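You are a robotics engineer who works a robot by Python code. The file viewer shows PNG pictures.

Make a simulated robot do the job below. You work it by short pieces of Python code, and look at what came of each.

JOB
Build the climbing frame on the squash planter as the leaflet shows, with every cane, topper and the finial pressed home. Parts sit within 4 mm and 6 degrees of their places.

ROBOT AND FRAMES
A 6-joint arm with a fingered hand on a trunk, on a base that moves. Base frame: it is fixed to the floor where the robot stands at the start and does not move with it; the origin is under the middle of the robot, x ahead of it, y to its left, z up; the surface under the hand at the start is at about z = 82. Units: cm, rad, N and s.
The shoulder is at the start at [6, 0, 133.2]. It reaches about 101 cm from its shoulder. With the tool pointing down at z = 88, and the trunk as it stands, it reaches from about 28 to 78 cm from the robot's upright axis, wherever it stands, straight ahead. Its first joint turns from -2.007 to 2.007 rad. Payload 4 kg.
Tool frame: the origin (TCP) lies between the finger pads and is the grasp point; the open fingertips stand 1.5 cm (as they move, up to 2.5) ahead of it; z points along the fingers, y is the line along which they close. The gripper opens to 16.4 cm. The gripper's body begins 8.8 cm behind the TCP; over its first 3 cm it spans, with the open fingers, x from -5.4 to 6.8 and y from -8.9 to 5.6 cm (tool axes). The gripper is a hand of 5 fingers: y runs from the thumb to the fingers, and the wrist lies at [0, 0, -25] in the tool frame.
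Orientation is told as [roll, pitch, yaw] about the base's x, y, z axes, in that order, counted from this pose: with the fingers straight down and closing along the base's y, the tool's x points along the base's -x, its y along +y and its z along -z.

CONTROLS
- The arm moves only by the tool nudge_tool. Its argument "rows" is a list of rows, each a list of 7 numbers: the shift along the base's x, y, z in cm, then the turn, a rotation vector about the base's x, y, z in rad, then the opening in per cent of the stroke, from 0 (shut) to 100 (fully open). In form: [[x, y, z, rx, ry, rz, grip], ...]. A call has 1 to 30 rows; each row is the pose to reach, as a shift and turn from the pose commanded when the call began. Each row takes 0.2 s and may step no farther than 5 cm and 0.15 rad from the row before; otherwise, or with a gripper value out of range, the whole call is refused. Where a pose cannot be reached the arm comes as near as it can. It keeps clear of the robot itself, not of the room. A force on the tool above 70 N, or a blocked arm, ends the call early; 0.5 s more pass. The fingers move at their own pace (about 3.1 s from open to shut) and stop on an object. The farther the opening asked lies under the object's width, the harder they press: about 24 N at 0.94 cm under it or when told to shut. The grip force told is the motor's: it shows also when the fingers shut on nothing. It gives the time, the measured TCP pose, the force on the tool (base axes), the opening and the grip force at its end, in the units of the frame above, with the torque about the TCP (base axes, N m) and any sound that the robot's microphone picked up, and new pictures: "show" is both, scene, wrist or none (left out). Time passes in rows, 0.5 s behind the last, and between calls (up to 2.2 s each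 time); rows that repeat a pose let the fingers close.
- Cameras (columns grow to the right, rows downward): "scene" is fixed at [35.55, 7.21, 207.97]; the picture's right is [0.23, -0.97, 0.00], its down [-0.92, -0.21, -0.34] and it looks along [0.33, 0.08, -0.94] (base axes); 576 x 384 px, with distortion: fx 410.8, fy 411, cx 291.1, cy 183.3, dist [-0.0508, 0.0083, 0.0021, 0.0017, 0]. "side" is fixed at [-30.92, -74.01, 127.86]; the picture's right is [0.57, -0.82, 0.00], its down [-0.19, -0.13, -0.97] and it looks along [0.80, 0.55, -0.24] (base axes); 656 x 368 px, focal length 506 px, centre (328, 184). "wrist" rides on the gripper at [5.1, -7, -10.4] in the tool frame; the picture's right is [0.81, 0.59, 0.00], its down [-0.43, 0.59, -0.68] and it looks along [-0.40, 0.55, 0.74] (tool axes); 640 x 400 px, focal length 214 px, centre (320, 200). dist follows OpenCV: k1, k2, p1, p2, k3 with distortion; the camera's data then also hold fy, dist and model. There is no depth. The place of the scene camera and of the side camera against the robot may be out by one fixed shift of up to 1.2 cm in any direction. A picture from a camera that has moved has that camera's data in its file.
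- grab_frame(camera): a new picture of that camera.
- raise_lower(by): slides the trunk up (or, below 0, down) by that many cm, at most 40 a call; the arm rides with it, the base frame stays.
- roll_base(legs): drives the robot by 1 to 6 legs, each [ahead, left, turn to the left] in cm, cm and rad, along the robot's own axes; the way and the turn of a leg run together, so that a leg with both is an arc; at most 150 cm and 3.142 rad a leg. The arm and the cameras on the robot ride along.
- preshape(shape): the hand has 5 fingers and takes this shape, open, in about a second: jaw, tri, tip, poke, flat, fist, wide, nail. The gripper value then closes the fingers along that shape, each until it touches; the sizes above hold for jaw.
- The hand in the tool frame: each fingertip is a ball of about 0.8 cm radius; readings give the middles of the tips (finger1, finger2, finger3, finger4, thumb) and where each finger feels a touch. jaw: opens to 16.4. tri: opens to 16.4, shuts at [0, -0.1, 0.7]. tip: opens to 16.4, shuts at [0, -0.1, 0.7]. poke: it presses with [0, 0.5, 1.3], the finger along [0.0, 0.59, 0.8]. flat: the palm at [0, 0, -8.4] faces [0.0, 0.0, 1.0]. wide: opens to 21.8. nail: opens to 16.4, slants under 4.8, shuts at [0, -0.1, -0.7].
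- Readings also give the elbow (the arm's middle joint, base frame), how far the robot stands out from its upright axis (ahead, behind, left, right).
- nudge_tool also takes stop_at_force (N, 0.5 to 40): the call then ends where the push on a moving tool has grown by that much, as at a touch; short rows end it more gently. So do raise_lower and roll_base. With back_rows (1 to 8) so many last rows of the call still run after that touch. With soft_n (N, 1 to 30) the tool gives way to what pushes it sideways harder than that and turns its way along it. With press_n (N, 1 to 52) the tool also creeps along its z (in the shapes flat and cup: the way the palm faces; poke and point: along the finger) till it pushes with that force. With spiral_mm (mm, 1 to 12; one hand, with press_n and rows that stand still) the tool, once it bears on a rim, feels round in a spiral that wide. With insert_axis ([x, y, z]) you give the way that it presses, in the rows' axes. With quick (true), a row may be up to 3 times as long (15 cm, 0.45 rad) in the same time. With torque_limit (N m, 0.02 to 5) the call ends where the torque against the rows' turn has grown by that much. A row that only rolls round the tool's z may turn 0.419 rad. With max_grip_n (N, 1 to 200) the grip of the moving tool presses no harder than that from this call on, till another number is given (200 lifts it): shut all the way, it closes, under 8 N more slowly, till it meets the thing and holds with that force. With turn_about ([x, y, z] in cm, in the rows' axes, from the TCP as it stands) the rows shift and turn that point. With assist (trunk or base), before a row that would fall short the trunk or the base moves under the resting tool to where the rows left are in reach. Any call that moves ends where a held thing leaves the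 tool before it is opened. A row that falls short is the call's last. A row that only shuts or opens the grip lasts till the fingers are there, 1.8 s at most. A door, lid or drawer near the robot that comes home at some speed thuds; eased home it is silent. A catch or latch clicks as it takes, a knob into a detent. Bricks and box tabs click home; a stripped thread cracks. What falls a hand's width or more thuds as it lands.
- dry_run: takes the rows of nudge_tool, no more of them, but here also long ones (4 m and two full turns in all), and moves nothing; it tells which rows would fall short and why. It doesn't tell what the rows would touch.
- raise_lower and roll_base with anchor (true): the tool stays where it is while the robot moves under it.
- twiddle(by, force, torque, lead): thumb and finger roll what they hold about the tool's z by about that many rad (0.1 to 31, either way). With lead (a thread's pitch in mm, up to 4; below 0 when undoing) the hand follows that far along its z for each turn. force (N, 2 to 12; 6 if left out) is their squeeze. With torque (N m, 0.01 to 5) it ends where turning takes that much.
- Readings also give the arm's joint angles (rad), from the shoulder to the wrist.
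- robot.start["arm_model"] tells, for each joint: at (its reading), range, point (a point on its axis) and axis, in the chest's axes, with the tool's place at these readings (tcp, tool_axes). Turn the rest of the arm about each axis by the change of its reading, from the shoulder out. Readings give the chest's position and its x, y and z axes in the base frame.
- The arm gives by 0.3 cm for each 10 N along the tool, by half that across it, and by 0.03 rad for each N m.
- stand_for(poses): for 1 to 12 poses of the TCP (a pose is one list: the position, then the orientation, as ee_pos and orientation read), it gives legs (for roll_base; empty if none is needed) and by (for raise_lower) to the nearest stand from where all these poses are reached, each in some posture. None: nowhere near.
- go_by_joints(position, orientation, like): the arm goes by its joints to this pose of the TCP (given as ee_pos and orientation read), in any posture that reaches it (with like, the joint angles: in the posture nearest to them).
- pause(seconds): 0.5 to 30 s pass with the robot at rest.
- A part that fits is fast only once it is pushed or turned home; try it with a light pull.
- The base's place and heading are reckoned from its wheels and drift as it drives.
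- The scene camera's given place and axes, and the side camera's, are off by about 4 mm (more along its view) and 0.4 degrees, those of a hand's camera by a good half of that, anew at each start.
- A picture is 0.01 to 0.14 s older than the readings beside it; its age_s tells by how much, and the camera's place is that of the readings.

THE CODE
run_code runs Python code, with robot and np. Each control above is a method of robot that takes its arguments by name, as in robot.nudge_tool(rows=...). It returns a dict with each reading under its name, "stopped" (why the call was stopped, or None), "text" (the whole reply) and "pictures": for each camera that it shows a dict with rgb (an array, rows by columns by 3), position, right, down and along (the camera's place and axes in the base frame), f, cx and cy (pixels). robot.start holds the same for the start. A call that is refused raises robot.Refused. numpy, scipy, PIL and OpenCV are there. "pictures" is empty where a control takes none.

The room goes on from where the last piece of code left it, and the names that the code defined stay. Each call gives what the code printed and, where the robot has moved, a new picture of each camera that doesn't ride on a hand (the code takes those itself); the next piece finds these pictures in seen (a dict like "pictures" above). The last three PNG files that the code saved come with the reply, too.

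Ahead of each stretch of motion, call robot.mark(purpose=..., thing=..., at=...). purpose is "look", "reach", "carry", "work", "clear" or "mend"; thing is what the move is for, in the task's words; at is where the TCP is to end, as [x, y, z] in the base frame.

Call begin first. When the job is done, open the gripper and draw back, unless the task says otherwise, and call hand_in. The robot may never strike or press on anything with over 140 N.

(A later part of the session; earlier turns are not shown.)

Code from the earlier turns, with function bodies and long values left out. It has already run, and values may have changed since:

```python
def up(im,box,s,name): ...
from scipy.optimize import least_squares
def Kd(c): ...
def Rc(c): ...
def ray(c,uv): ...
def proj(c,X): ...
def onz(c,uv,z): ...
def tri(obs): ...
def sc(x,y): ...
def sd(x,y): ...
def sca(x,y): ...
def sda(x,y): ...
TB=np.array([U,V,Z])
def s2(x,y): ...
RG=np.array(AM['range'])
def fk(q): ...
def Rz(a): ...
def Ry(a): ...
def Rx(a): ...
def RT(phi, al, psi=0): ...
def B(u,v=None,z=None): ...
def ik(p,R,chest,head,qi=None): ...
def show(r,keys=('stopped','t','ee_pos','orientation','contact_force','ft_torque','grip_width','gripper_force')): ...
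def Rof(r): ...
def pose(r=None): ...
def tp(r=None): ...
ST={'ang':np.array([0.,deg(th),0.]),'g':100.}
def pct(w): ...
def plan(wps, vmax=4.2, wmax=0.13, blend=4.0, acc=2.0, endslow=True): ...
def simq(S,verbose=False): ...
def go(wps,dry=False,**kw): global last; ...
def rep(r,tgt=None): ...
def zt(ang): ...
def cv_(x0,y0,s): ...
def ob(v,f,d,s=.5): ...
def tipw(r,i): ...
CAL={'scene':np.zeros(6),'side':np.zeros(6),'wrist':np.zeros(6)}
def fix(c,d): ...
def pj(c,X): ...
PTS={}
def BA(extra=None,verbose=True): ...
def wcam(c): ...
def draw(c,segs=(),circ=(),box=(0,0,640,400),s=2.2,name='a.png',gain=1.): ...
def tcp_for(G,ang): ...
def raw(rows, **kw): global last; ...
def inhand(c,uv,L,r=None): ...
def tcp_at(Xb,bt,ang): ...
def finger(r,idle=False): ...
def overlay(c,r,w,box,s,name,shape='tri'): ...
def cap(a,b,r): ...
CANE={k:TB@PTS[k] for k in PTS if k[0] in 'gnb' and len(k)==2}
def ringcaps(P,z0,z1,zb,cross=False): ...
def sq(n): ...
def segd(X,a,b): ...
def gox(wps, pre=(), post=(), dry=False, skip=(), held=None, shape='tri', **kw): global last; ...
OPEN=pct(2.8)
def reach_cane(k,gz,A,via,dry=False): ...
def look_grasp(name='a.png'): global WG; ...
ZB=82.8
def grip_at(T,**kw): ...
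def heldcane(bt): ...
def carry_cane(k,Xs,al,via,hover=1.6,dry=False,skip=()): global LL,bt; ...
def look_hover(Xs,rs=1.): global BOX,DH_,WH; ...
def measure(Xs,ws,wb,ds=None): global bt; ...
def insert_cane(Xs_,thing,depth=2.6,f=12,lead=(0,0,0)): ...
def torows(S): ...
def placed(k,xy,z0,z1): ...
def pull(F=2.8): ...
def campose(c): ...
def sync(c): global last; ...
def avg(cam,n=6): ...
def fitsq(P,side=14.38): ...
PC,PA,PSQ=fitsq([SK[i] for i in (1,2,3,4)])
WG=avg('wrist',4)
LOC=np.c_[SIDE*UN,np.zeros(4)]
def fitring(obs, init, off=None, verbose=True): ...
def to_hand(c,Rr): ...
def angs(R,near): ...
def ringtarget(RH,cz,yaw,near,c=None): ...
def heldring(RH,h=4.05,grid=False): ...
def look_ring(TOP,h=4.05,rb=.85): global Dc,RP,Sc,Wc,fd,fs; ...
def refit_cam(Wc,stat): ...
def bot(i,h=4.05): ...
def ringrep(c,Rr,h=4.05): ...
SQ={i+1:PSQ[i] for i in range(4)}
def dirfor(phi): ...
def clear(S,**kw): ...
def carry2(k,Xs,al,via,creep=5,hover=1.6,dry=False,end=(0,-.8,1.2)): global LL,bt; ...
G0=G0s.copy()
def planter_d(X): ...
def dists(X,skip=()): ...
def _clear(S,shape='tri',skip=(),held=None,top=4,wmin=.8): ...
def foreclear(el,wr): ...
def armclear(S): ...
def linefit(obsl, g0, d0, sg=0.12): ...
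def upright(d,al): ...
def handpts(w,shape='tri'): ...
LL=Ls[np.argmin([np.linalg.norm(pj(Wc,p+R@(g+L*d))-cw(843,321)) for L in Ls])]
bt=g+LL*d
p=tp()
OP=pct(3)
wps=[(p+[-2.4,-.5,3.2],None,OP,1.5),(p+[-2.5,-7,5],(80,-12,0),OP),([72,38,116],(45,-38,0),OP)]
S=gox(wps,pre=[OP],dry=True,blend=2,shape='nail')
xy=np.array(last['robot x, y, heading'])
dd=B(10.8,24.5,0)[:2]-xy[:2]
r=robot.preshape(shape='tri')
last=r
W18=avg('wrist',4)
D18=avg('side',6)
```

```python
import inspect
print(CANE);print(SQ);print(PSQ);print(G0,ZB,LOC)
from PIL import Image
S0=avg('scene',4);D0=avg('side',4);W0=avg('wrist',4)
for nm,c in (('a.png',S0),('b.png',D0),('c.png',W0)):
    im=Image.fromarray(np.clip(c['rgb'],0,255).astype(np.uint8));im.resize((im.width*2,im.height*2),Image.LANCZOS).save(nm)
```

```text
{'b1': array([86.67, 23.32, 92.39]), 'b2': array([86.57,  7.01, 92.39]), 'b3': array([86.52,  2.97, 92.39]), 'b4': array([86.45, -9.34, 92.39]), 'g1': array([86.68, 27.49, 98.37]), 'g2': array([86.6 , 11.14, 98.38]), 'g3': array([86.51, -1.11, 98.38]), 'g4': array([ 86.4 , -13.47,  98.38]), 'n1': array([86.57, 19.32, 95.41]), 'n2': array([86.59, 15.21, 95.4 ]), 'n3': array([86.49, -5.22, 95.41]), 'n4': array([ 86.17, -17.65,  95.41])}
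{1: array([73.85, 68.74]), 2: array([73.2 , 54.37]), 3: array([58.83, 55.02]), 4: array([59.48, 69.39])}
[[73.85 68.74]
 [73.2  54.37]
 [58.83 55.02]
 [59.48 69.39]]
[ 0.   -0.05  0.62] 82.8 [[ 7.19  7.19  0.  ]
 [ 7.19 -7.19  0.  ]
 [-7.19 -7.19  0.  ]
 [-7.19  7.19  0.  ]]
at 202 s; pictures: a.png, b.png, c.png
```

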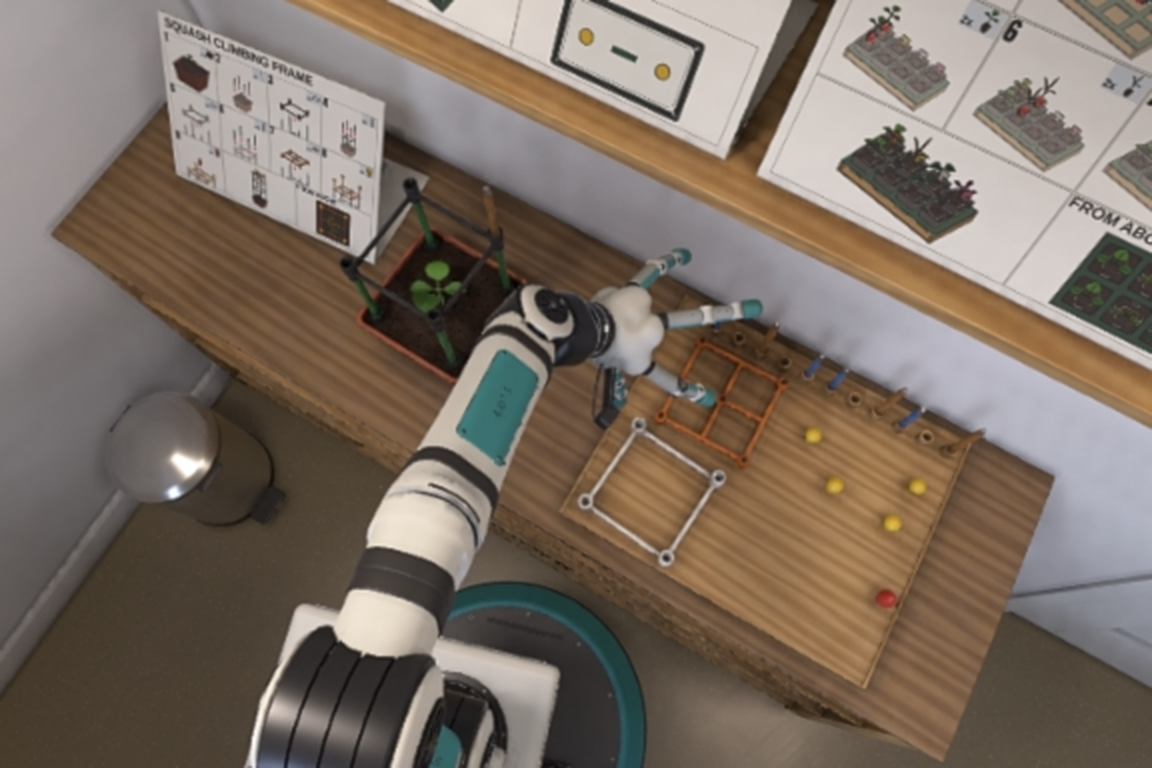

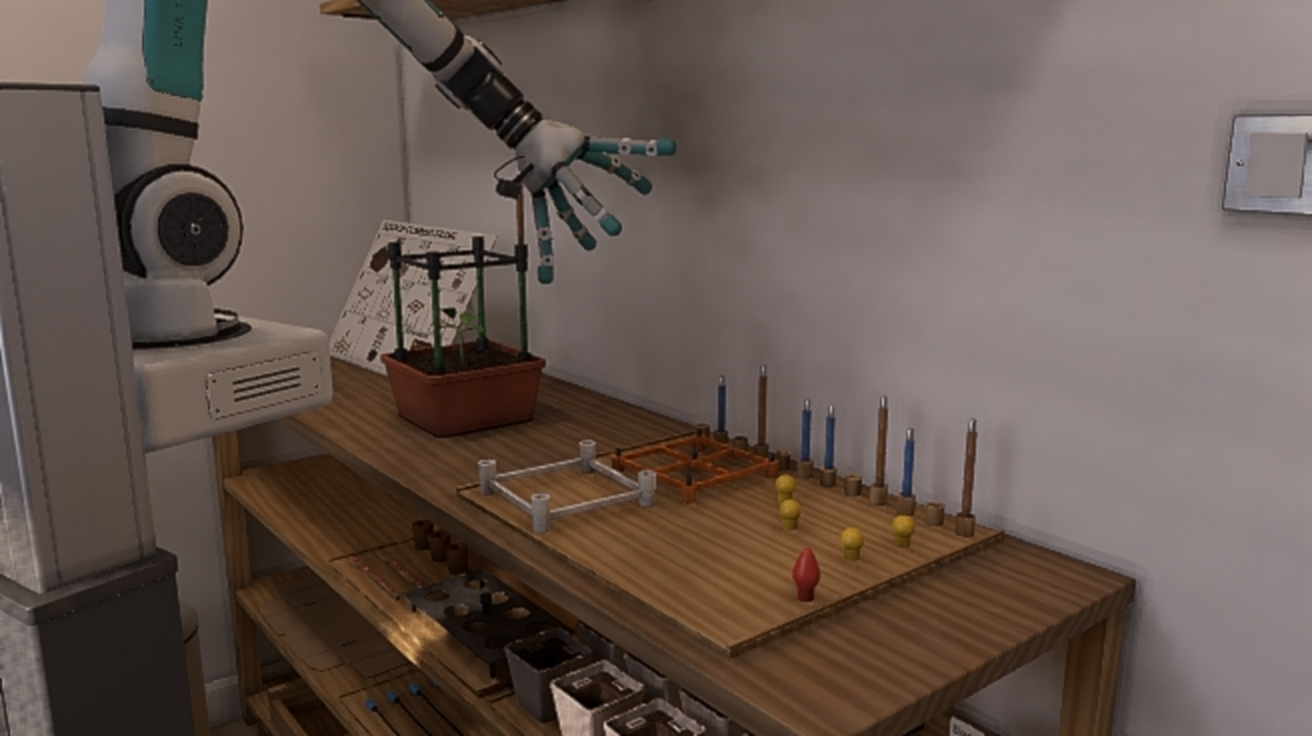

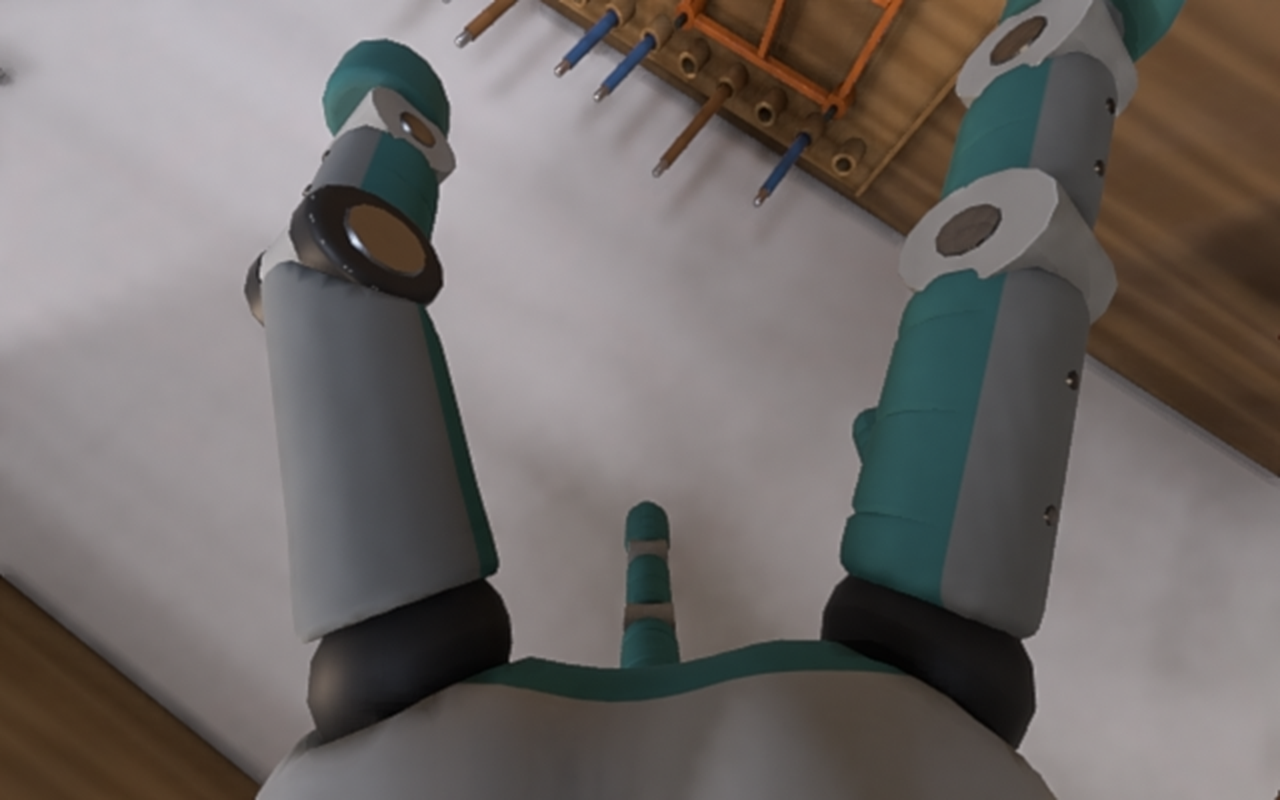

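```python
import copy
print(RG)
print({k:v for k,v in last.items() if k not in('text','pictures')})
def poseinfo(T,A,ch,base=None,shape='tri',g=0,skip=(),held=None):
    c=np.array(last['chest position']);c[2]=ch
    if base is not None: c[:2]+=B(base[0],base[1],0)[:2]
    q,e,pts=ik(B(T),RT(*A),c,last['robot x, y, heading'][2])
    lim=np.delete(np.minimum(q-RG[:,0],RG[:,1]-q),2)
    return q.round(2),round(e,2),lim.min().round(2),np.round(foreclear(TB@pts[3],TB@pts[5])[1],2),_clear(np.r_[T,A,g],shape=shape,skip=skip,held=held,top=3)
for ch in (118.3,122,126,130,134):
    print('chest',ch)
    for k in('n2','n3','n4'):
        A=(34,-47,0);print(' ',k,poseinfo(tcp_for([*CANE[k][:2],93.2],A),A,ch,g=OPEN,skip=[k]))
    for s,al in((1,0),(4,10),(3,0)):
        A=(29,al,0);print('  s',s,poseinfo(tcp_for([*SQ[s],109.8+1.6+10.5],A),A,ch))
```

```text
[[-1.95  1.95]
 [-0.31  2.71]
 [ 0.    0.  ]
 [ 0.03  2.57]
 [-2.86  2.86]
 [-1.41  1.41]
 [-3.    3.  ]]
{'stopped': None, 't': 201.7, 'ee_pos': array([ 74.24,   4.81, 116.08]), 'orientation': array([ 0.01, -0.78, -0.96]), 'contact_force': [-0.7, 0.6, 0.9], 'ft_torque': [-0.01, 0.04, -0.02], 'grip_width': 15.59, 'gripper_force': 0.0, 'shape': 'tri', 'fingertips': [[10.91, -3.44, -0.69], [5.22, 7.13, 0.66], [-5.19, 7.13, 0.66], [-11.31, -3.69, -1.07], [0.02, -8.81, 0.68]], 'joint angles': [0.031, 0.038, 0.0, 2.131, -1.025, 0.716, 0.075], 'elbow': [28.36, 20.0, 153.2], 'trunk travel left (down, up)': [-71.2, 27.8], 'robot x, y, heading': [17.06, 20.14, 0.001], 'stands out': [66.6, 34.5, 30.8, 30.8], 'chest position': [17.08, 20.6, 118.27], 'chest axes': [[1.0, -0.0014, -0.0009], [0.0014, 1.0, -0.0007], [0.0009, 0.0007, 1.0]]}
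chest 118.3
  n2 (array([ 0.3 ,  0.83,  0.  ,  1.5 , -0.87,  0.56, -0.07]), np.float64(0.0), np.float64(0.86), np.float64(11.7), [('b1', (1.32, 2, 0.0)), ('wall', (1.55, 3, 0.0)), ('o', (2.99, 1, 0.0))])
  n3 (array([ 0.63,  0.91,  0.  ,  1.34, -0.66,  0.44, -0.54]), np.float64(0.0), np.float64(0.97), np.float64(11.81), [('b3', (1.35, 2, 0.0)), ('wall', (1.65, 3, 0.0)), ('b4', (1.77, 5, 0.0))])
  n4 (array([ 0.8 ,  1.05,  0.  ,  1.07, -0.38,  0.48, -0.96]), np.float64(0.0), np.float64(0.94), np.float64(12.12), [('b4', (1.44, 2, 0.0)), ('wall', (1.97, 3, 0.0)), ('y3', (2.7, 1, 0.0))])
  s 1 (array([-0.46,  0.54,  0.  ,  1.18, -0.39,  1.07, -0.69]), np.float64(0.0), np.float64(0.35), np.float64(3.67), [('shelf', (2.92, 6, 0.0)), ('k', (8.54, 1, 0.0)), ('wall', (8.83, 4, 0.0))])
  s 4 (array([-0.62,  0.22,  0.  ,  1.63, -0.42,  0.94, -0.64]), np.float64(0.0), np.float64(0.47), np.float64(17.41), [('k', (10.06, 1, 0.0)), ('g3', (12.34, 1, 0.0)), ('n1', (14.31, 4, 0.0))])
  s 3 (array([-0.46, -0.05,  0.  ,  1.95, -0.44,  0.91, -0.6 ]), np.float64(0.0), np.float64(0.27), np.float64(18.24), [('n1', (7.62, 4, 0.0)), ('k', (10.06, 1, 0.0)), ('g4', (12.4, 1, 0.0))])
chest 122
  n2 (array([ 0.3 ,  0.9 ,  0.  ,  1.48, -0.94,  0.52,  0.02]), np.float64(0.0), np.float64(0.89), np.float64(11.7), [('b1', (1.32, 2, 0.0)), ('wall', (1.55, 3, 0.0)), ('o', (2.99, 1, 0.0))])
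  n3 (array([ 0.63,  0.98,  0.  ,  1.32, -0.73,  0.4 , -0.47]), np.float64(0.0), np.float64(1.01), np.float64(11.81), [('b3', (1.35, 2, 0.0)), ('wall', (1.65, 3, 0.0)), ('b4', (1.77, 5, 0.0))])
  n4 (array([ 0.8 ,  1.12,  0.  ,  1.05, -0.42,  0.44, -0.92]), np.float64(0.0), np.float64(0.98), np.float64(12.12), [('b4', (1.44, 2, 0.0)), ('wall', (1.97, 3, 0.0)), ('y3', (2.7, 1, 0.0))])
  s 1 (array([-0.46,  0.55,  0.  ,  1.25, -0.41,  0.99, -0.65]), np.float64(0.0), np.float64(0.42), np.float64(3.67), [('shelf', (2.92, 6, 0.0)), ('k', (8.54, 1, 0.0)), ('wall', (8.83, 4, 0.0))])
  s 4 (array([-0.62,  0.24,  0.  ,  1.7 , -0.44,  0.87, -0.59]), np.float64(0.0), np.float64(0.55), np.float64(17.41), [('k', (10.06, 1, 0.0)), ('g3', (12.34, 1, 0.0)), ('n1', (14.31, 4, 0.0))])
  s 3 (array([-0.46, -0.02,  0.  ,  2.01, -0.47,  0.82, -0.55]), np.float64(0.0), np.float64(0.3), np.float64(18.24), [('n1', (7.62, 4, 0.0)), ('k', (10.06, 1, 0.0)), ('g4', (12.4, 1, 0.0))])
chest 126
  n2 (array([ 0.3 ,  0.98,  0.  ,  1.45, -1.02,  0.5 ,  0.1 ]), np.float64(0.0), np.float64(0.92), np.float64(11.7), [('b1', (1.32, 2, 0.0)), ('wall', (1.55, 3, 0.0)), ('o', (2.99, 1, 0.0))])
  n3 (array([ 0.63,  1.06,  0.  ,  1.29, -0.82,  0.37, -0.38]), np.float64(0.0), np.float64(1.05), np.float64(11.81), [('b3', (1.35, 2, 0.0)), ('wall', (1.65, 3, 0.0)), ('b4', (1.77, 5, 0.0))])
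  n4 (array([ 0.8 ,  1.19,  0.  ,  1.01, -0.46,  0.4 , -0.88]), np.float64(0.0), np.float64(0.98), np.float64(12.12), [('b4', (1.44, 2, 0.0)), ('wall', (1.97, 3, 0.0)), ('y3', (2.7, 1, 0.0))])
  s 1 (array([-0.46,  0.58,  0.  ,  1.32, -0.43,  0.91, -0.61]), np.float64(0.0), np.float64(0.5), np.float64(3.67), [('shelf', (2.92, 6, 0.0)), ('k', (8.54, 1, 0.0)), ('wall', (8.83, 4, 0.0))])
  s 4 (array([-0.62,  0.28,  0.  ,  1.75, -0.48,  0.78, -0.54]), np.float64(0.0), np.float64(0.59), np.float64(17.41), [('k', (10.06, 1, 0.0)), ('g3', (12.34, 1, 0.0)), ('n1', (14.31, 4, 0.0))])
  s 3 (array([-0.46,  0.02,  0.  ,  2.07, -0.52,  0.73, -0.48]), np.float64(0.0), np.float64(0.34), np.float64(18.24), [('n1', (7.62, 4, 0.0)), ('k', (10.06, 1, 0.0)), ('g4', (12.4, 1, 0.0))])
chest 130
  n2 (array([ 0.3 ,  1.06,  0.  ,  1.41, -1.09,  0.47,  0.19]), np.float64(0.0), np.float64(0.94), np.float64(11.7), [('b1', (1.32, 2, 0.0)), ('wall', (1.55, 3, 0.0)), ('o', (2.99, 1, 0.0))])
  n3 (array([ 0.63,  1.14,  0.  ,  1.25, -0.9 ,  0.34, -0.29]), np.float64(0.0), np.float64(1.07), np.float64(11.8), [('b3', (1.35, 2, 0.0)), ('wall', (1.65, 3, 0.0)), ('b4', (1.77, 5, 0.0))])
  n4 (array([ 0.8 ,  1.28,  0.  ,  0.96, -0.49,  0.37, -0.84]), np.float64(0.0), np.float64(0.93), np.float64(12.12), [('b4', (1.44, 2, 0.0)), ('wall', (1.97, 3, 0.0)), ('y3', (2.7, 1, 0.0))])
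  s 1 (array([-0.46,  0.61,  0.  ,  1.37, -0.46,  0.84, -0.56]), np.float64(0.0), np.float64(0.58), np.float64(3.67), [('shelf', (2.92, 6, 0.0)), ('k', (8.54, 1, 0.0)), ('wall', (8.83, 4, 0.0))])
  s 4 (array([-0.62,  0.32,  0.  ,  1.8 , -0.53,  0.7 , -0.47]), np.float64(0.0), np.float64(0.64), np.float64(17.41), [('k', (10.06, 1, 0.0)), ('g3', (12.34, 1, 0.0)), ('n1', (14.31, 4, 0.0))])
  s 3 (array([-0.46,  0.08,  0.  ,  2.12, -0.58,  0.65, -0.4 ]), np.float64(0.0), np.float64(0.39), np.float64(18.24), [('n1', (7.62, 4, 0.0)), ('k', (10.06, 1, 0.0)), ('g4', (12.4, 1, 0.0))])
chest 134
  n2 (array([ 0.3 ,  1.15,  0.  ,  1.36, -1.16,  0.46,  0.26]), np.float64(0.0), np.float64(0.96), np.float64(10.82), [('b1', (1.32, 2, 0.0)), ('wall', (1.55, 3, 0.0)), ('o', (2.99, 1, 0.0))])
  n3 (array([ 0.63,  1.23,  0.  ,  1.19, -0.97,  0.32, -0.21]), np.float64(0.0), np.float64(1.09), np.float64(11.8), [('b3', (1.35, 2, 0.0)), ('wall', (1.65, 3, 0.0)), ('b4', (1.77, 5, 0.0))])
  n4 (array([ 0.8 ,  1.37,  0.  ,  0.89, -0.52,  0.36, -0.82]), np.float64(0.0), np.float64(0.85), np.float64(12.12), [('b4', (1.44, 2, 0.0)), ('wall', (1.97, 3, 0.0)), ('y3', (2.7, 1, 0.0))])
  s 1 (array([-0.46,  0.65,  0.  ,  1.4 , -0.5 ,  0.77, -0.51]), np.float64(0.0), np.float64(0.65), np.float64(3.67), [('shelf', (2.92, 6, 0.0)), ('k', (8.54, 1, 0.0)), ('wall', (8.83, 4, 0.0))])
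  s 4 (array([-0.62,  0.38,  0.  ,  1.83, -0.59,  0.63, -0.4 ]), np.float64(0.0), np.float64(0.69), np.float64(17.41), [('k', (10.06, 1, 0.0)), ('g3', (12.34, 1, 0.0)), ('n1', (14.31, 4, 0.0))])
  s 3 (array([-0.46,  0.15,  0.  ,  2.15, -0.67,  0.56, -0.29]), np.float64(0.0), np.float64(0.41), np.float64(18.24), [('n1', (7.62, 4, 0.0)), ('k', (10.06, 1, 0.0)), ('g4', (12.4, 1, 0.0))])
at 202 s; pictures: none, as the robot has not moved
```

```python
A=(34,-47,0);k='n2';gz=93.2
CANE['n2'][:2]=[86.59,15.25]
T=tcp_for([*CANE[k][:2],gz],A)
robot.mark(purpose='reach',thing='brown cane',at=list(B(T)))
last=robot.raise_lower(by=7.7,anchor=True);rep(last);print(last['chest position'],last['joint angles'])
wps=[(T-4.5*zt(A)+[0,0,1.5],A,OPEN,1.8),(T,A,OPEN,1.3)]
S=gox(wps,dry=True,blend=3)
print(S.round(1))
```

```text
t 203.7 uvz [ 69.59  25.9  116.08]  rot err [ 0.09 -0.28  0.04] F [-0.76  0.09 -0.6 ] T [-0.02  0.02 -0.01] w 16.35 gf 0.0 
[17.0, 20.44, 126.08] [0.031, 0.173, 0.0, 2.201, -1.257, 0.63, 0.37]
rows 19 maxdq 0.06 lim [1.65 0.49 0.36 1.61 0.78 2.63] j6 [0.5  0.63] clear [('n2', (0.46, 3, 16.3)), ('b1', (1.3, 2, 18.0)), ('wall', (1.56, 3, 18.0)), ('o', (2.99, 1, 18.0)), ('forearm-shelf', (11.7, 0, 0))]
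[[ 70.5  25.4 115.1  44.3 -38.5   0.   95. ]
 [ 71.6  24.8 113.8  43.6 -39.2   0.   89.1]
 [ 72.6  24.2 112.6  42.8 -39.8   0.   83.3]
 [ 73.7  23.6 111.4  42.  -40.5   0.   77.4]
 [ 74.7  23.  110.2  41.2 -41.1   0.   71.5]
 [ 75.8  22.4 109.   40.4 -41.7   0.   65.7]
 [ 76.9  21.8 107.8  39.7 -42.4   0.   59.8]
 [ 77.9  21.2 106.6  38.9 -43.    0.   53.9]
 [ 79.   20.6 105.4  38.1 -43.6   0.   48.1]
 [ 80.1  20.  104.2  37.3 -44.3   0.   42.2]
 [ 81.1  19.4 103.   36.6 -44.9   0.   36.3]
 [ 82.2  18.8 101.8  35.8 -45.5   0.   30.5]
 [ 83.2  18.2 100.6  35.  -46.2   0.   24.7]
 [ 84.1  17.6  99.3  34.4 -46.6   0.   20.4]
 [ 84.8  17.1  98.1  34.1 -46.9   0.   18. ]
 [ 85.3  16.7  97.   34.  -47.    0.   17.1]
 [ 85.6  16.3  95.9  34.  -47.    0.   17.1]
 [ 86.   15.9  94.7  34.  -47.    0.   17.1]
 [ 86.3  15.5  93.8  34.  -47.    0.   17.1]]
at 204 s; pictures: scene, side
```

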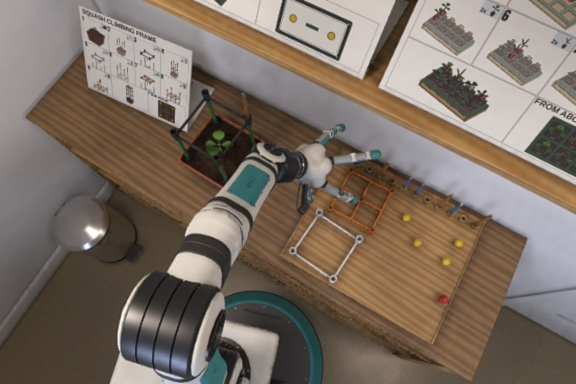

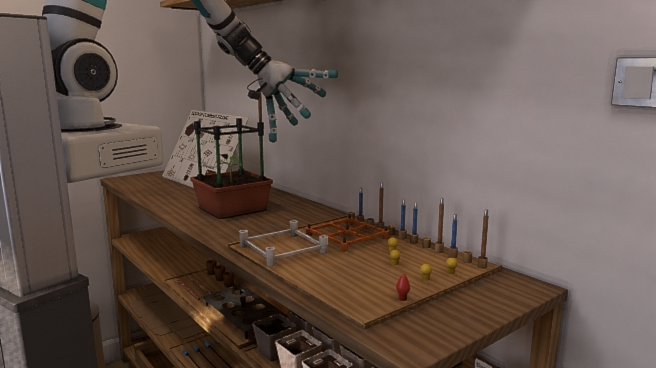

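```python
gz=93.5;T=tcp_for([*CANE[k][:2],gz],A)
robot.mark(purpose='reach',thing='brown cane',at=list(B(T)))
wps=[(T-4.5*zt(A)+[0,0,1.2],A,OPEN,1.8),(T,A,OPEN,1.3)]
gox(wps,blend=3);look_grasp()
print(last['fingertips'])
```

```text
rows 18 maxdq 0.06 lim [1.65 0.49 0.36 1.61 0.78 2.63] j6 [0.5  0.63] clear [('n2', (0.48, 3, 15.7)), ('b1', (1.55, 2, 17.0)), ('wall', (1.56, 3, 17.0)), ('o', (3.29, 1, 17.0)), ('forearm-shelf', (11.7, 0, 0))]
t 208.2 uvz [86.37 15.58 94.09] err [0.04 0.04 0.01] rot err [-0.07  0.07 -0.13] F [ 0.26 -0.86 -0.7 ] T [ 0.   -0.01  0.02] w 2.7 gf 0.1 
    joints allow a turn about the tool's z of: [2.793, -3.142]
[[10.91, -3.44, -0.69], [1.34, 1.83, 0.65], [-1.31, 1.84, 0.65], [-11.31, -3.69, -1.07], [-0.04, -2.23, 0.63]]
at 208 s; pictures: scene, side, a.png
```

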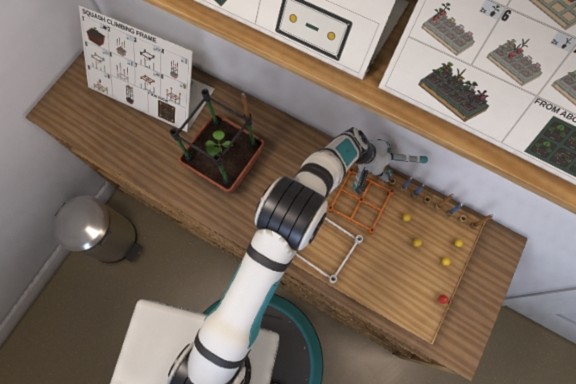

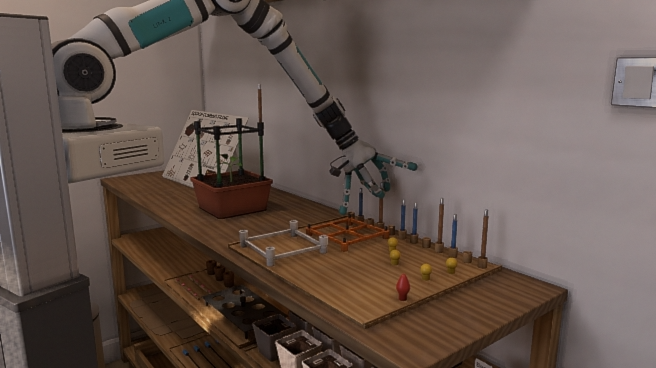

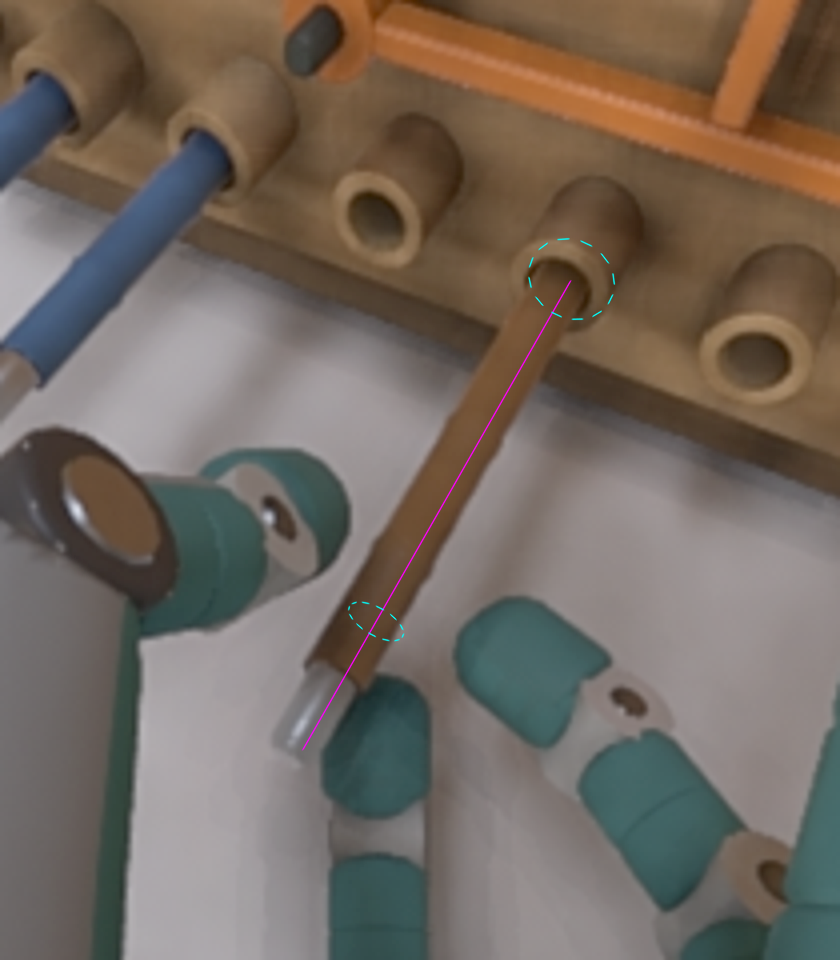

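```python
Wc=wcam(WG);cw=cv_(230,30,4)
for nm,px,ref in(('g1',(757,355),None),('n1h',(757,355),CANE['n1']),('g2h',(376,218),CANE['g2']),('n2h',(563,286),CANE['n2'])):
    if ref is not None: print(nm,TB@onz(Wc,cw(*px),84.6),ref[:2])
p,R=pose()
print('G',TB@(p+R@G0))
def canefit(Wc,pts,hold,k,zh=84.6):
    # vertical cane through (u,v): pts on its axis in the picture, holder centre
    def f(x):
        a=pj(Wc,B(x[0],x[1],zh));b=pj(Wc,B(x[0]+x[2],x[1]+x[3],94));t=(b-a)/np.linalg.norm(b-a)
        res=[(t[0]*(q[1]-a[1])-t[1]*(q[0]-a[0]))/.3 for q in pts]
        return np.r_[res,(a-hold)/.4,x[2:]/.06]
    s=least_squares(f,np.r_[CANE[k][:2],0,0]);print('res',s.fun.round(1));return s.x
x=canefit(Wc,[cw(337,672),cw(402,565),cw(476,430),cw(293,742)],cw(563,286),'n2');print(x)
X=B(x[0]+x[2],x[1]+x[3],gz);print('cane in tool',R.T@(X-p))
up(WG['rgb'],(280,140,380,240),10,'a.png');up(WG['rgb'],(310,60,440,140),9,'b.png')
```

```text
n1h [86.65 19.23 84.6 ] [86.57 19.32]
g2h [86.69 10.84 84.6 ] [86.6  11.14]
n2h [86.69 15.13 84.6 ] [86.59 15.25]
G [86.51 15.26 93.52]
res [-0.6 -2.2  1.4  1.6 -0.3 -0.2 -0.2 -0.9]
[86.69 15.12 -0.01 -0.05]
cane in tool [-0.2  -0.06  0.77]
at 208 s; pictures: a.png, b.png
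```

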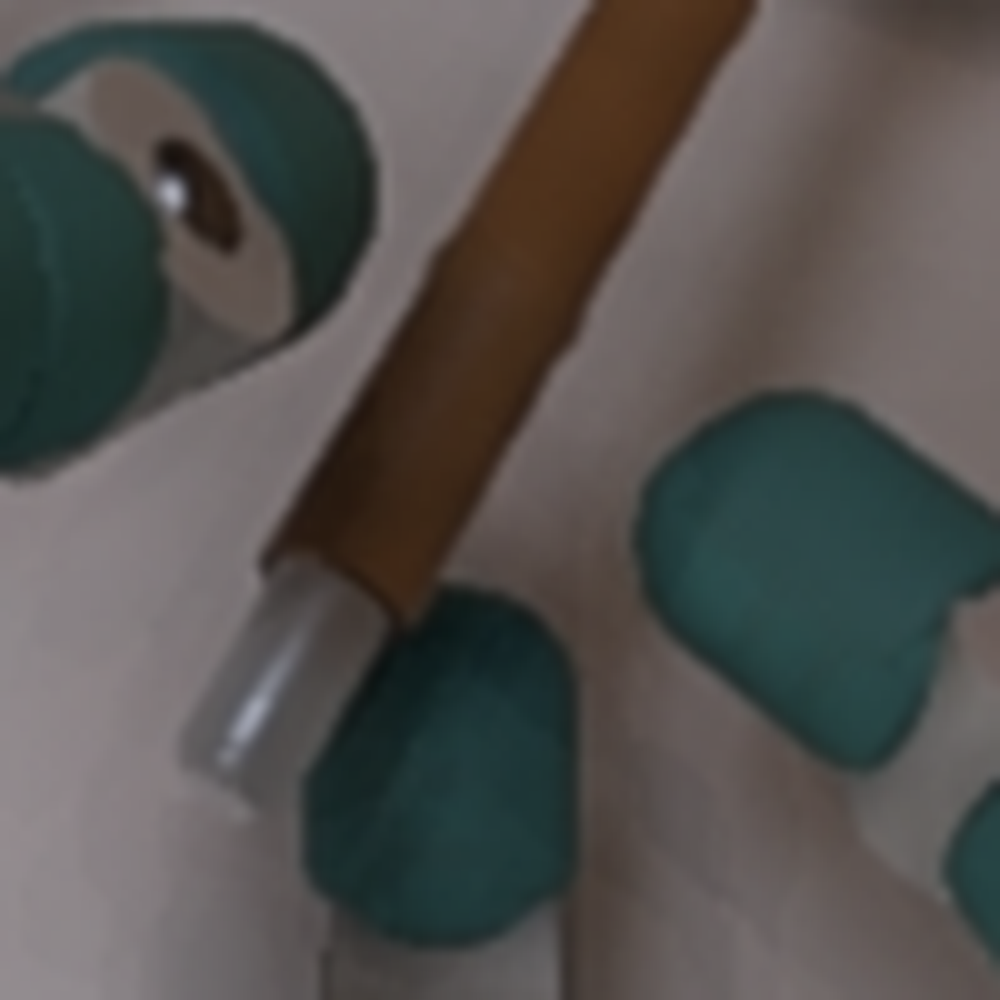

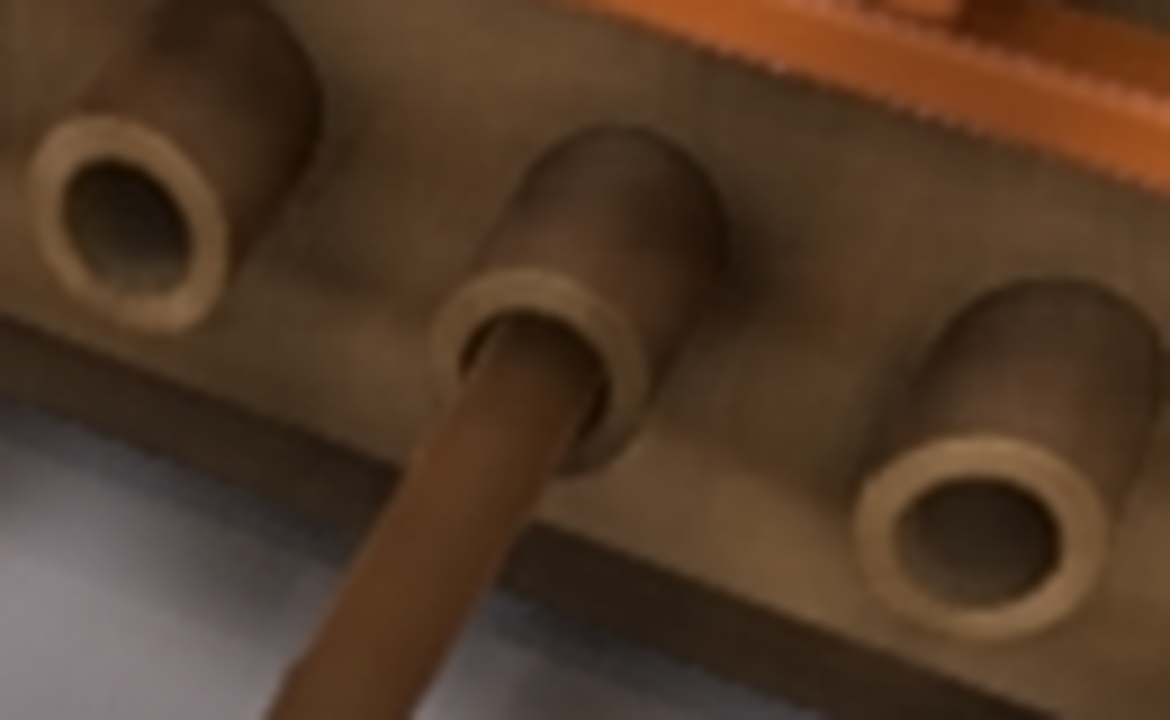

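```python
def centre_grip(X,**kw):
    p,R=pose();d=TB@(X-(p+R@G0));d[2]=0
    return raw([[*d,ST['g']],[*d,ST['g']],[*d,0],[*d,0]],**kw)
centre_grip(X,max_grip_n=12);print(last['fingertips'])
```

```text
t 210.2 uvz [86.48 15.56 94.06]  rot err [-0.07  0.07 -0.13] F [ 0.26  1.23 -1.2 ] T [ 0.01  0.02 -0.02] w 0.4 gf 11.7 
    mean force: [0.33, 0.09, -0.06]
    touch: [-, [0.29, 0.52, 0.88], [-0.43, 0.54, 0.54], -, [-0.06, -0.57, 0.76]]
    joints allow a turn about the tool's z of: [2.793, -3.142]
[[10.61, -3.48, -0.49], [0.62, 0.9, 0.77], [-0.7, 0.92, 0.67], [-10.67, -3.47, -0.66], [0.01, -1.11, 0.67]]
at 210 s; pictures: scene, side
```

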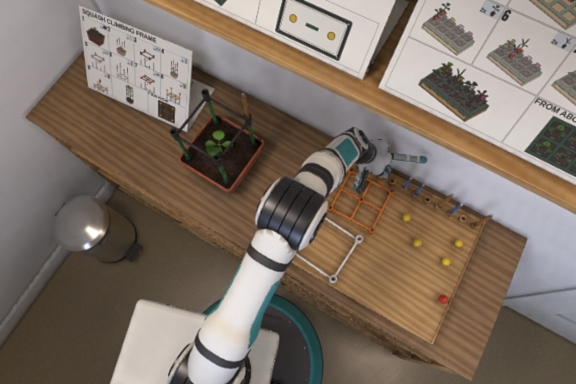

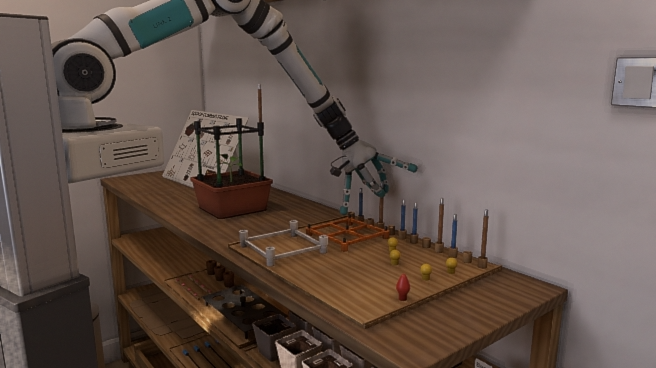

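```python
Xs=np.r_[SQ[1],109.78]
via=[((80,22,106),-42),((64,46,123.6),-12),((66.5,63,123.8),0)]
S=carry2('n2',Xs,0,via,creep=4,dry=True,end=(-1.2,-.8,.6))
print(S.round(1));print(bt,LL)
```

```text
rows 21 maxdq 0.14 lim [1.48 0.35 0.5  1.85 0.52 2.46] j6 [0.5 0.9] clear [('k', (0.95, 9, 20.0)), ('board', (1.55, 9, 0.0)), ('wall', (1.89, 4, 0.0)), ('o', (2.83, 9, 0.0)), ('forearm-shelf', (4.02, 0, 0))]
[[ 86.5  15.6  95.5  34.  -47.    0.    0. ]
 [ 86.2  15.8  97.4  34.  -46.8   0.    0. ]
 [ 84.4  17.6 100.1  34.  -45.4   0.    0. ]
 [ 82.3  19.7 102.9  34.  -43.8   0.    0. ]
 [ 80.2  21.9 105.6  33.9 -41.9  -0.    0. ]
 [ 78.3  24.6 107.9  33.6 -38.7  -0.2   0. ]
 [ 76.3  27.5 110.1  33.1 -35.1  -0.5   0. ]
 [ 74.4  30.4 112.2  32.6 -31.5  -0.8   0. ]
 [ 72.4  33.3 114.3  32.1 -27.8  -1.1   0. ]
 [ 70.5  36.2 116.4  31.6 -24.2  -1.4   0. ]
 [ 68.6  39.2 118.6  31.2 -20.6  -1.6   0. ]
 [ 66.6  42.1 120.7  30.7 -16.9  -1.9   0. ]
 [ 64.8  45.1 122.8  30.2 -13.3  -2.2   0. ]
 [ 64.4  49.  123.6  30.   -9.9  -2.3   0. ]
 [ 65.   53.  123.7  30.   -7.   -2.3   0. ]
 [ 65.6  57.1 123.7  30.   -4.2  -2.3   0. ]
 [ 66.3  61.1 123.8  30.   -1.4  -2.3   0. ]
 [ 68.4  64.6 123.6  30.   -0.   -2.3   0. ]
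 [ 71.   66.9 123.4  30.    0.   -2.3   0. ]
 [ 72.7  68.2 123.1  30.    0.   -2.3   0. ]
 [ 73.5  68.8 122.7  30.    0.   -2.3   0. ]]
[ 5.37 -0.26  9.93] 10.74628457047801
at 210 s; pictures: none, as the robot has not moved
```

```python
import re
def touches(r=None):
    r=r or last
    for l in r['text'].split('\n'):
        if l.startswith('touch'):
            s=l.split(':',1)[1].strip().replace('-,','None,').replace('-]','None]');return eval(s)
def tcheck(lim=.14):
    t=touches()
    if t is None or t[1] is None or t[2] is None or t[4] is None: print('TOUCH MISSING',t);return False
    m=(t[1][0]+t[2][0])/2;print('touch mean x',round(m,2),'thumb',t[4][0]);return abs(m)<lim and abs(t[4][0])<lim+.02
def carry3(k,Xs,al,via,creep=4,hover=1.6,dry=False,end=(0,-.8,1.2),lift=3.3):
    global bt,LL
    p=tp();LL=(p+TB@pose()[1]@G0)[2]-ZB
    d=dirfor(ST['ang'][0]-creep);bt=G0+LL*d;A=upright(d,al)
    T=tcp_at(np.array(Xs)+[0,0,hover],bt,A)
    wps=[(v,(A[0] if i else ST['ang'][0],a,A[2] if i else 0),0) for i,(v,a) in enumerate(via)]+[(T+end,A,0),(T,A,0,1.3)]
    if dry: return gox([(p+[0,0,lift],None,0,1.6)]+wps,dry=True,blend=3,held=heldcane(bt),skip=[k])
    robot.mark(purpose='carry',thing={'g':'green','n':'brown','b':'blue'}[k[0]]+' cane',at=list(B(T)))
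    raw([[0,0,1.,0],[0,0,2.3,0],[0,0,lift,0]])
    if not tcheck(): return None
    return gox(wps,blend=3,held=heldcane(bt),skip=[k])
r=carry3('n2',Xs,0,via,end=(-1.2,-.8,.6))
if r: look_hover(Xs)
```

```text
t 211.3 uvz [86.53 15.33 97.39]  rot err [-0.07  0.07 -0.13] F [ 0.33 -0.74 -0.3 ] T [0.03 0.01 0.  ] w 0.41 gf 11.8 
    touch: [-, [0.38, 0.52, 0.86], [-0.42, 0.5, 0.63], -, [0.04, -0.55, 0.74]]
    joints allow a turn about the tool's z of: [2.967, -2.967]
touch mean x -0.02 thumb 0.04
rows 20 maxdq 0.14 lim [1.48 0.35 0.5  1.9  0.52 2.46] j6 [0.52 0.9 ] clear [('k', (0.95, 9, 19.0)), ('wall', (2.6, 4, 0.0)), ('shelf', (3.3, 6, 19.0)), ('o', (3.58, 9, 0.0)), ('forearm-shelf', (4.02, 0, 0))]
t 216.5 uvz [ 73.45  68.99 122.62] err [-0.09  0.2  -0.05] rot err [0.04 0.14 0.09] F [ 0.07  0.12 -0.8 ] T [-0.02 -0.01  0.02] w 0.48 gf 11.9 
    touch: [-, [0.31, 0.5, 0.76], [-0.25, 0.48, 0.52], -, [-0.05, -0.66, 0.69]]
    joints allow a turn about the tool's z of: [3.491, -2.443]
pred bottom px [385.6  466.63] socket px [414.83 349.72]
at 217 s; pictures: scene, side, a.png, b.png
```

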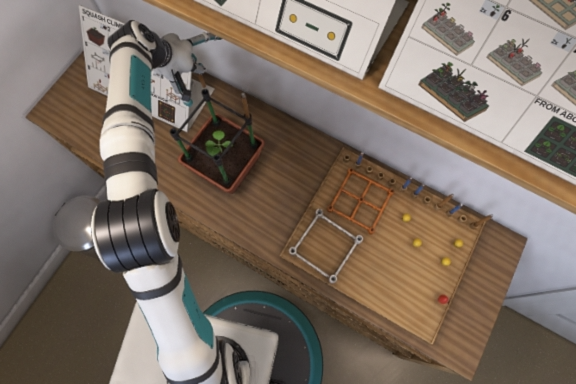

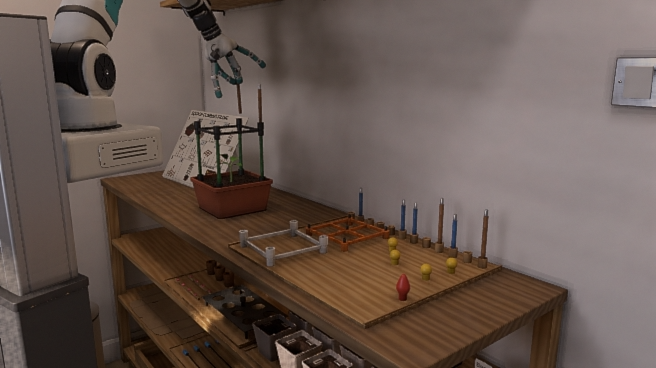

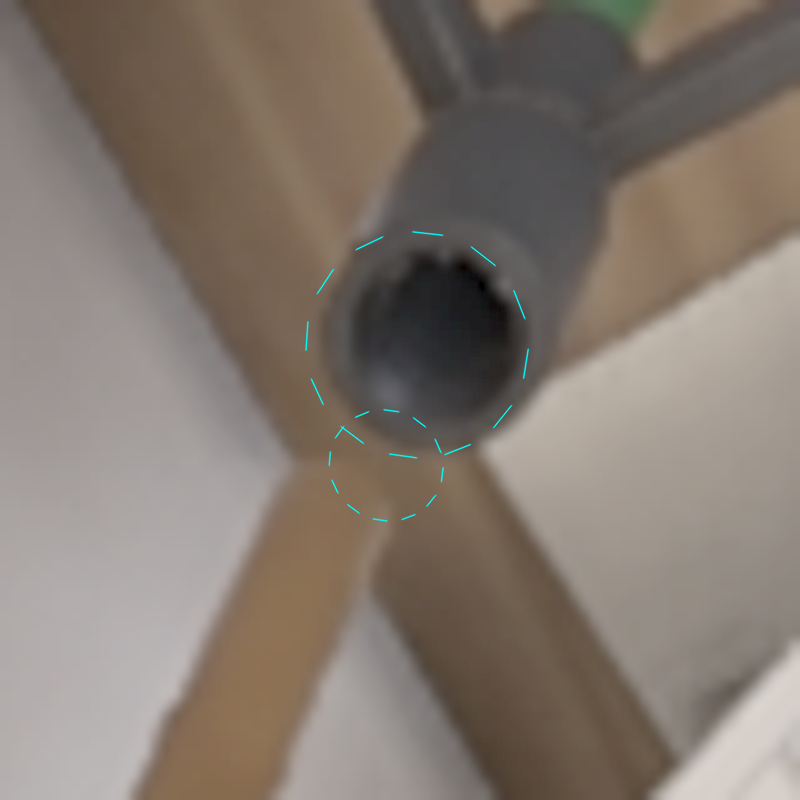

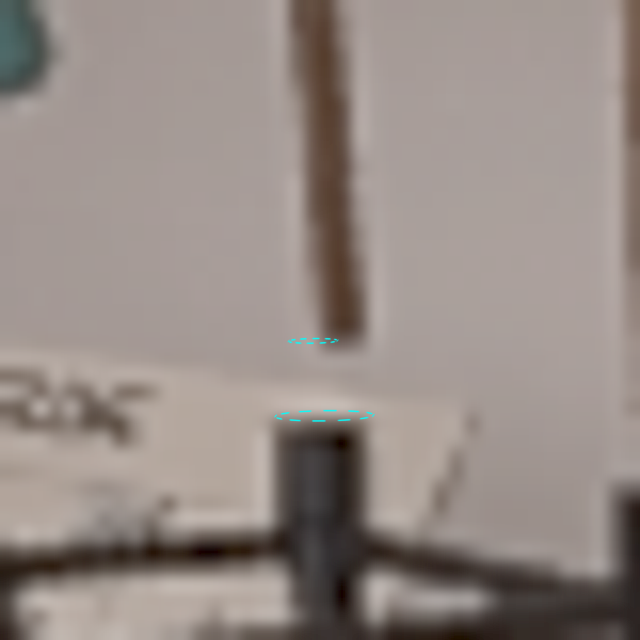

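```python
def sharp(c,box,s,name,lo=1,hi=99):
    im=np.array(Image.fromarray(c['rgb']).crop(box).resize((int((box[2]-box[0])*s),int((box[3]-box[1])*s)),Image.BICUBIC)).astype(float)
    a=np.percentile(im,lo,axis=(0,1));b=np.percentile(im,hi,axis=(0,1))
    Image.fromarray((np.clip((im-a)/(b-a),0,1)*255).astype(np.uint8)).save(name)
im=np.array(Image.fromarray(WH['rgb']).crop(BOX).resize((800,800),Image.BICUBIC)).astype(float)
rb=(im[...,0]-im[...,2])/(im.sum(2)+1);Image.fromarray((np.clip(rb/.22,0,1)*255).astype(np.uint8)).save('a.png')
bt0=bt.copy()
Xm=measure(Xs,(430,338),(338,497),(22,-78))
```

```text
socket [ 73.68  68.71 109.78] foot-socket [0.67 0.27 1.49] L 10.78 res [-0.77  0.04  0.23 -0.69  0.29] upright [26.93  0.   -1.94]
at 217 s; pictures: a.png
```

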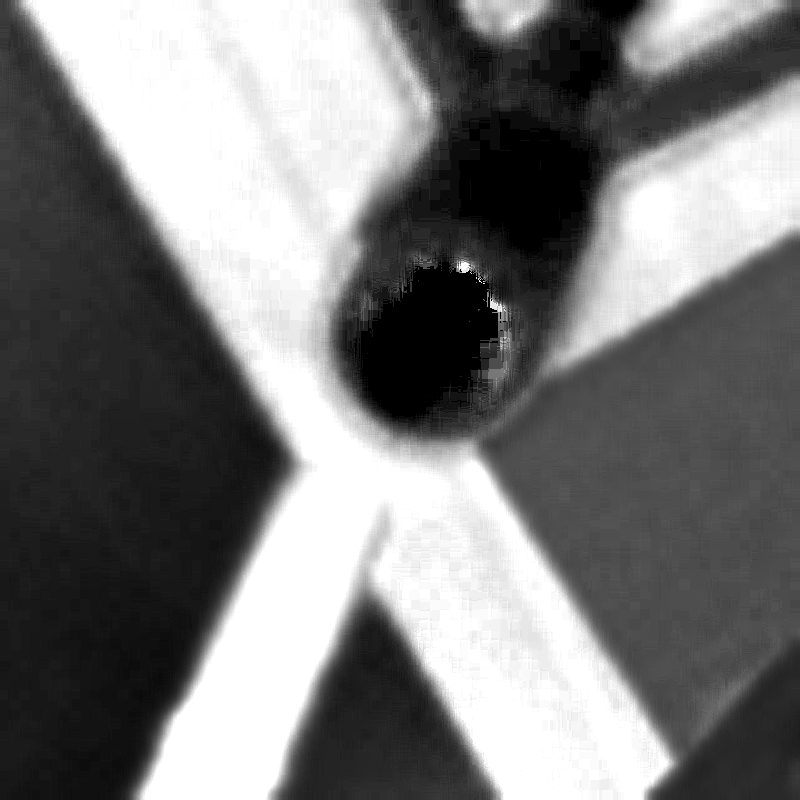

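```python
A_=upright(bt-G0,0);T1=tcp_at(Xm+[0,0,.5],bt,A_);print(T1,_clear(np.r_[T1,A_,0],skip=['n2']))
r=insert_cane(Xm,'brown cane',depth=2.7,f=11);print(r['text'])
```

```text
[ 73.4   68.76 121.61] [('shelf', (2.49, 6, 0.0)), ('k', (7.76, 1, 0.0)), ('wall', (8.83, 4, 0.0)), ('n1', (9.12, 5, 0.0))]
t 219.0 uvz [ 73.44  68.65 119.07] err [ 0.05 -0.11  0.66] rot err [ 0.1  -0.47  0.33] F [ 0.11 -0.7   9.8 ] T [-0.02  0.    0.04] w 0.48 gf 11.8 
    touch: [-, [0.25, 0.5, 0.78], [-0.4, 0.41, 0.46], -, [0.03, -0.64, 0.74]]
    joints allow a turn about the tool's z of: [3.491, -2.443]
    heard: snap
foot-socket [ 0.13 -0.06 -2.04]
t: 219.0
ee_pos: [90.12, 44.56, 119.07]
orientation: [0.022, -0.477, -0.327]
contact_force: [-0.1, -0.7, 9.8]
ft_torque: [-0.02, 0.01, 0.04]
grip_width: 0.48
gripper_force: 11.8
shape: tri
fingertips: [[8.85, -2.86, 0.48], [0.59, 0.88, 0.69], [-0.74, 0.9, 0.63], [-8.98, -2.84, 0.45], [0.01, -1.11, 0.67]]
touch: [-, [0.25, 0.5, 0.78], [-0.4, 0.41, 0.46], -, [0.03, -0.64, 0.74]]
joint angles: [-0.454, 0.606, 0.0, 1.347, -0.414, 0.864, -0.578]
elbow: [43.8, 30.23, 152.8]
joints allow a turn about the tool's z of: [3.491, -2.443]
trunk travel left (down, up): [-78.9, 20.1]
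robot x, y, heading: [17.06, 20.14, 0.001]
stands out: [81.3, 34.5, 33.6, 30.8]
chest position: [17.08, 20.44, 126.04]
chest axes: [[1.0, -0.0014, -0.0009], [0.0014, 1.0, -0.0015], [0.0009, 0.0015, 1.0]]
heard: snap
at 219 s; pictures: scene, side
```

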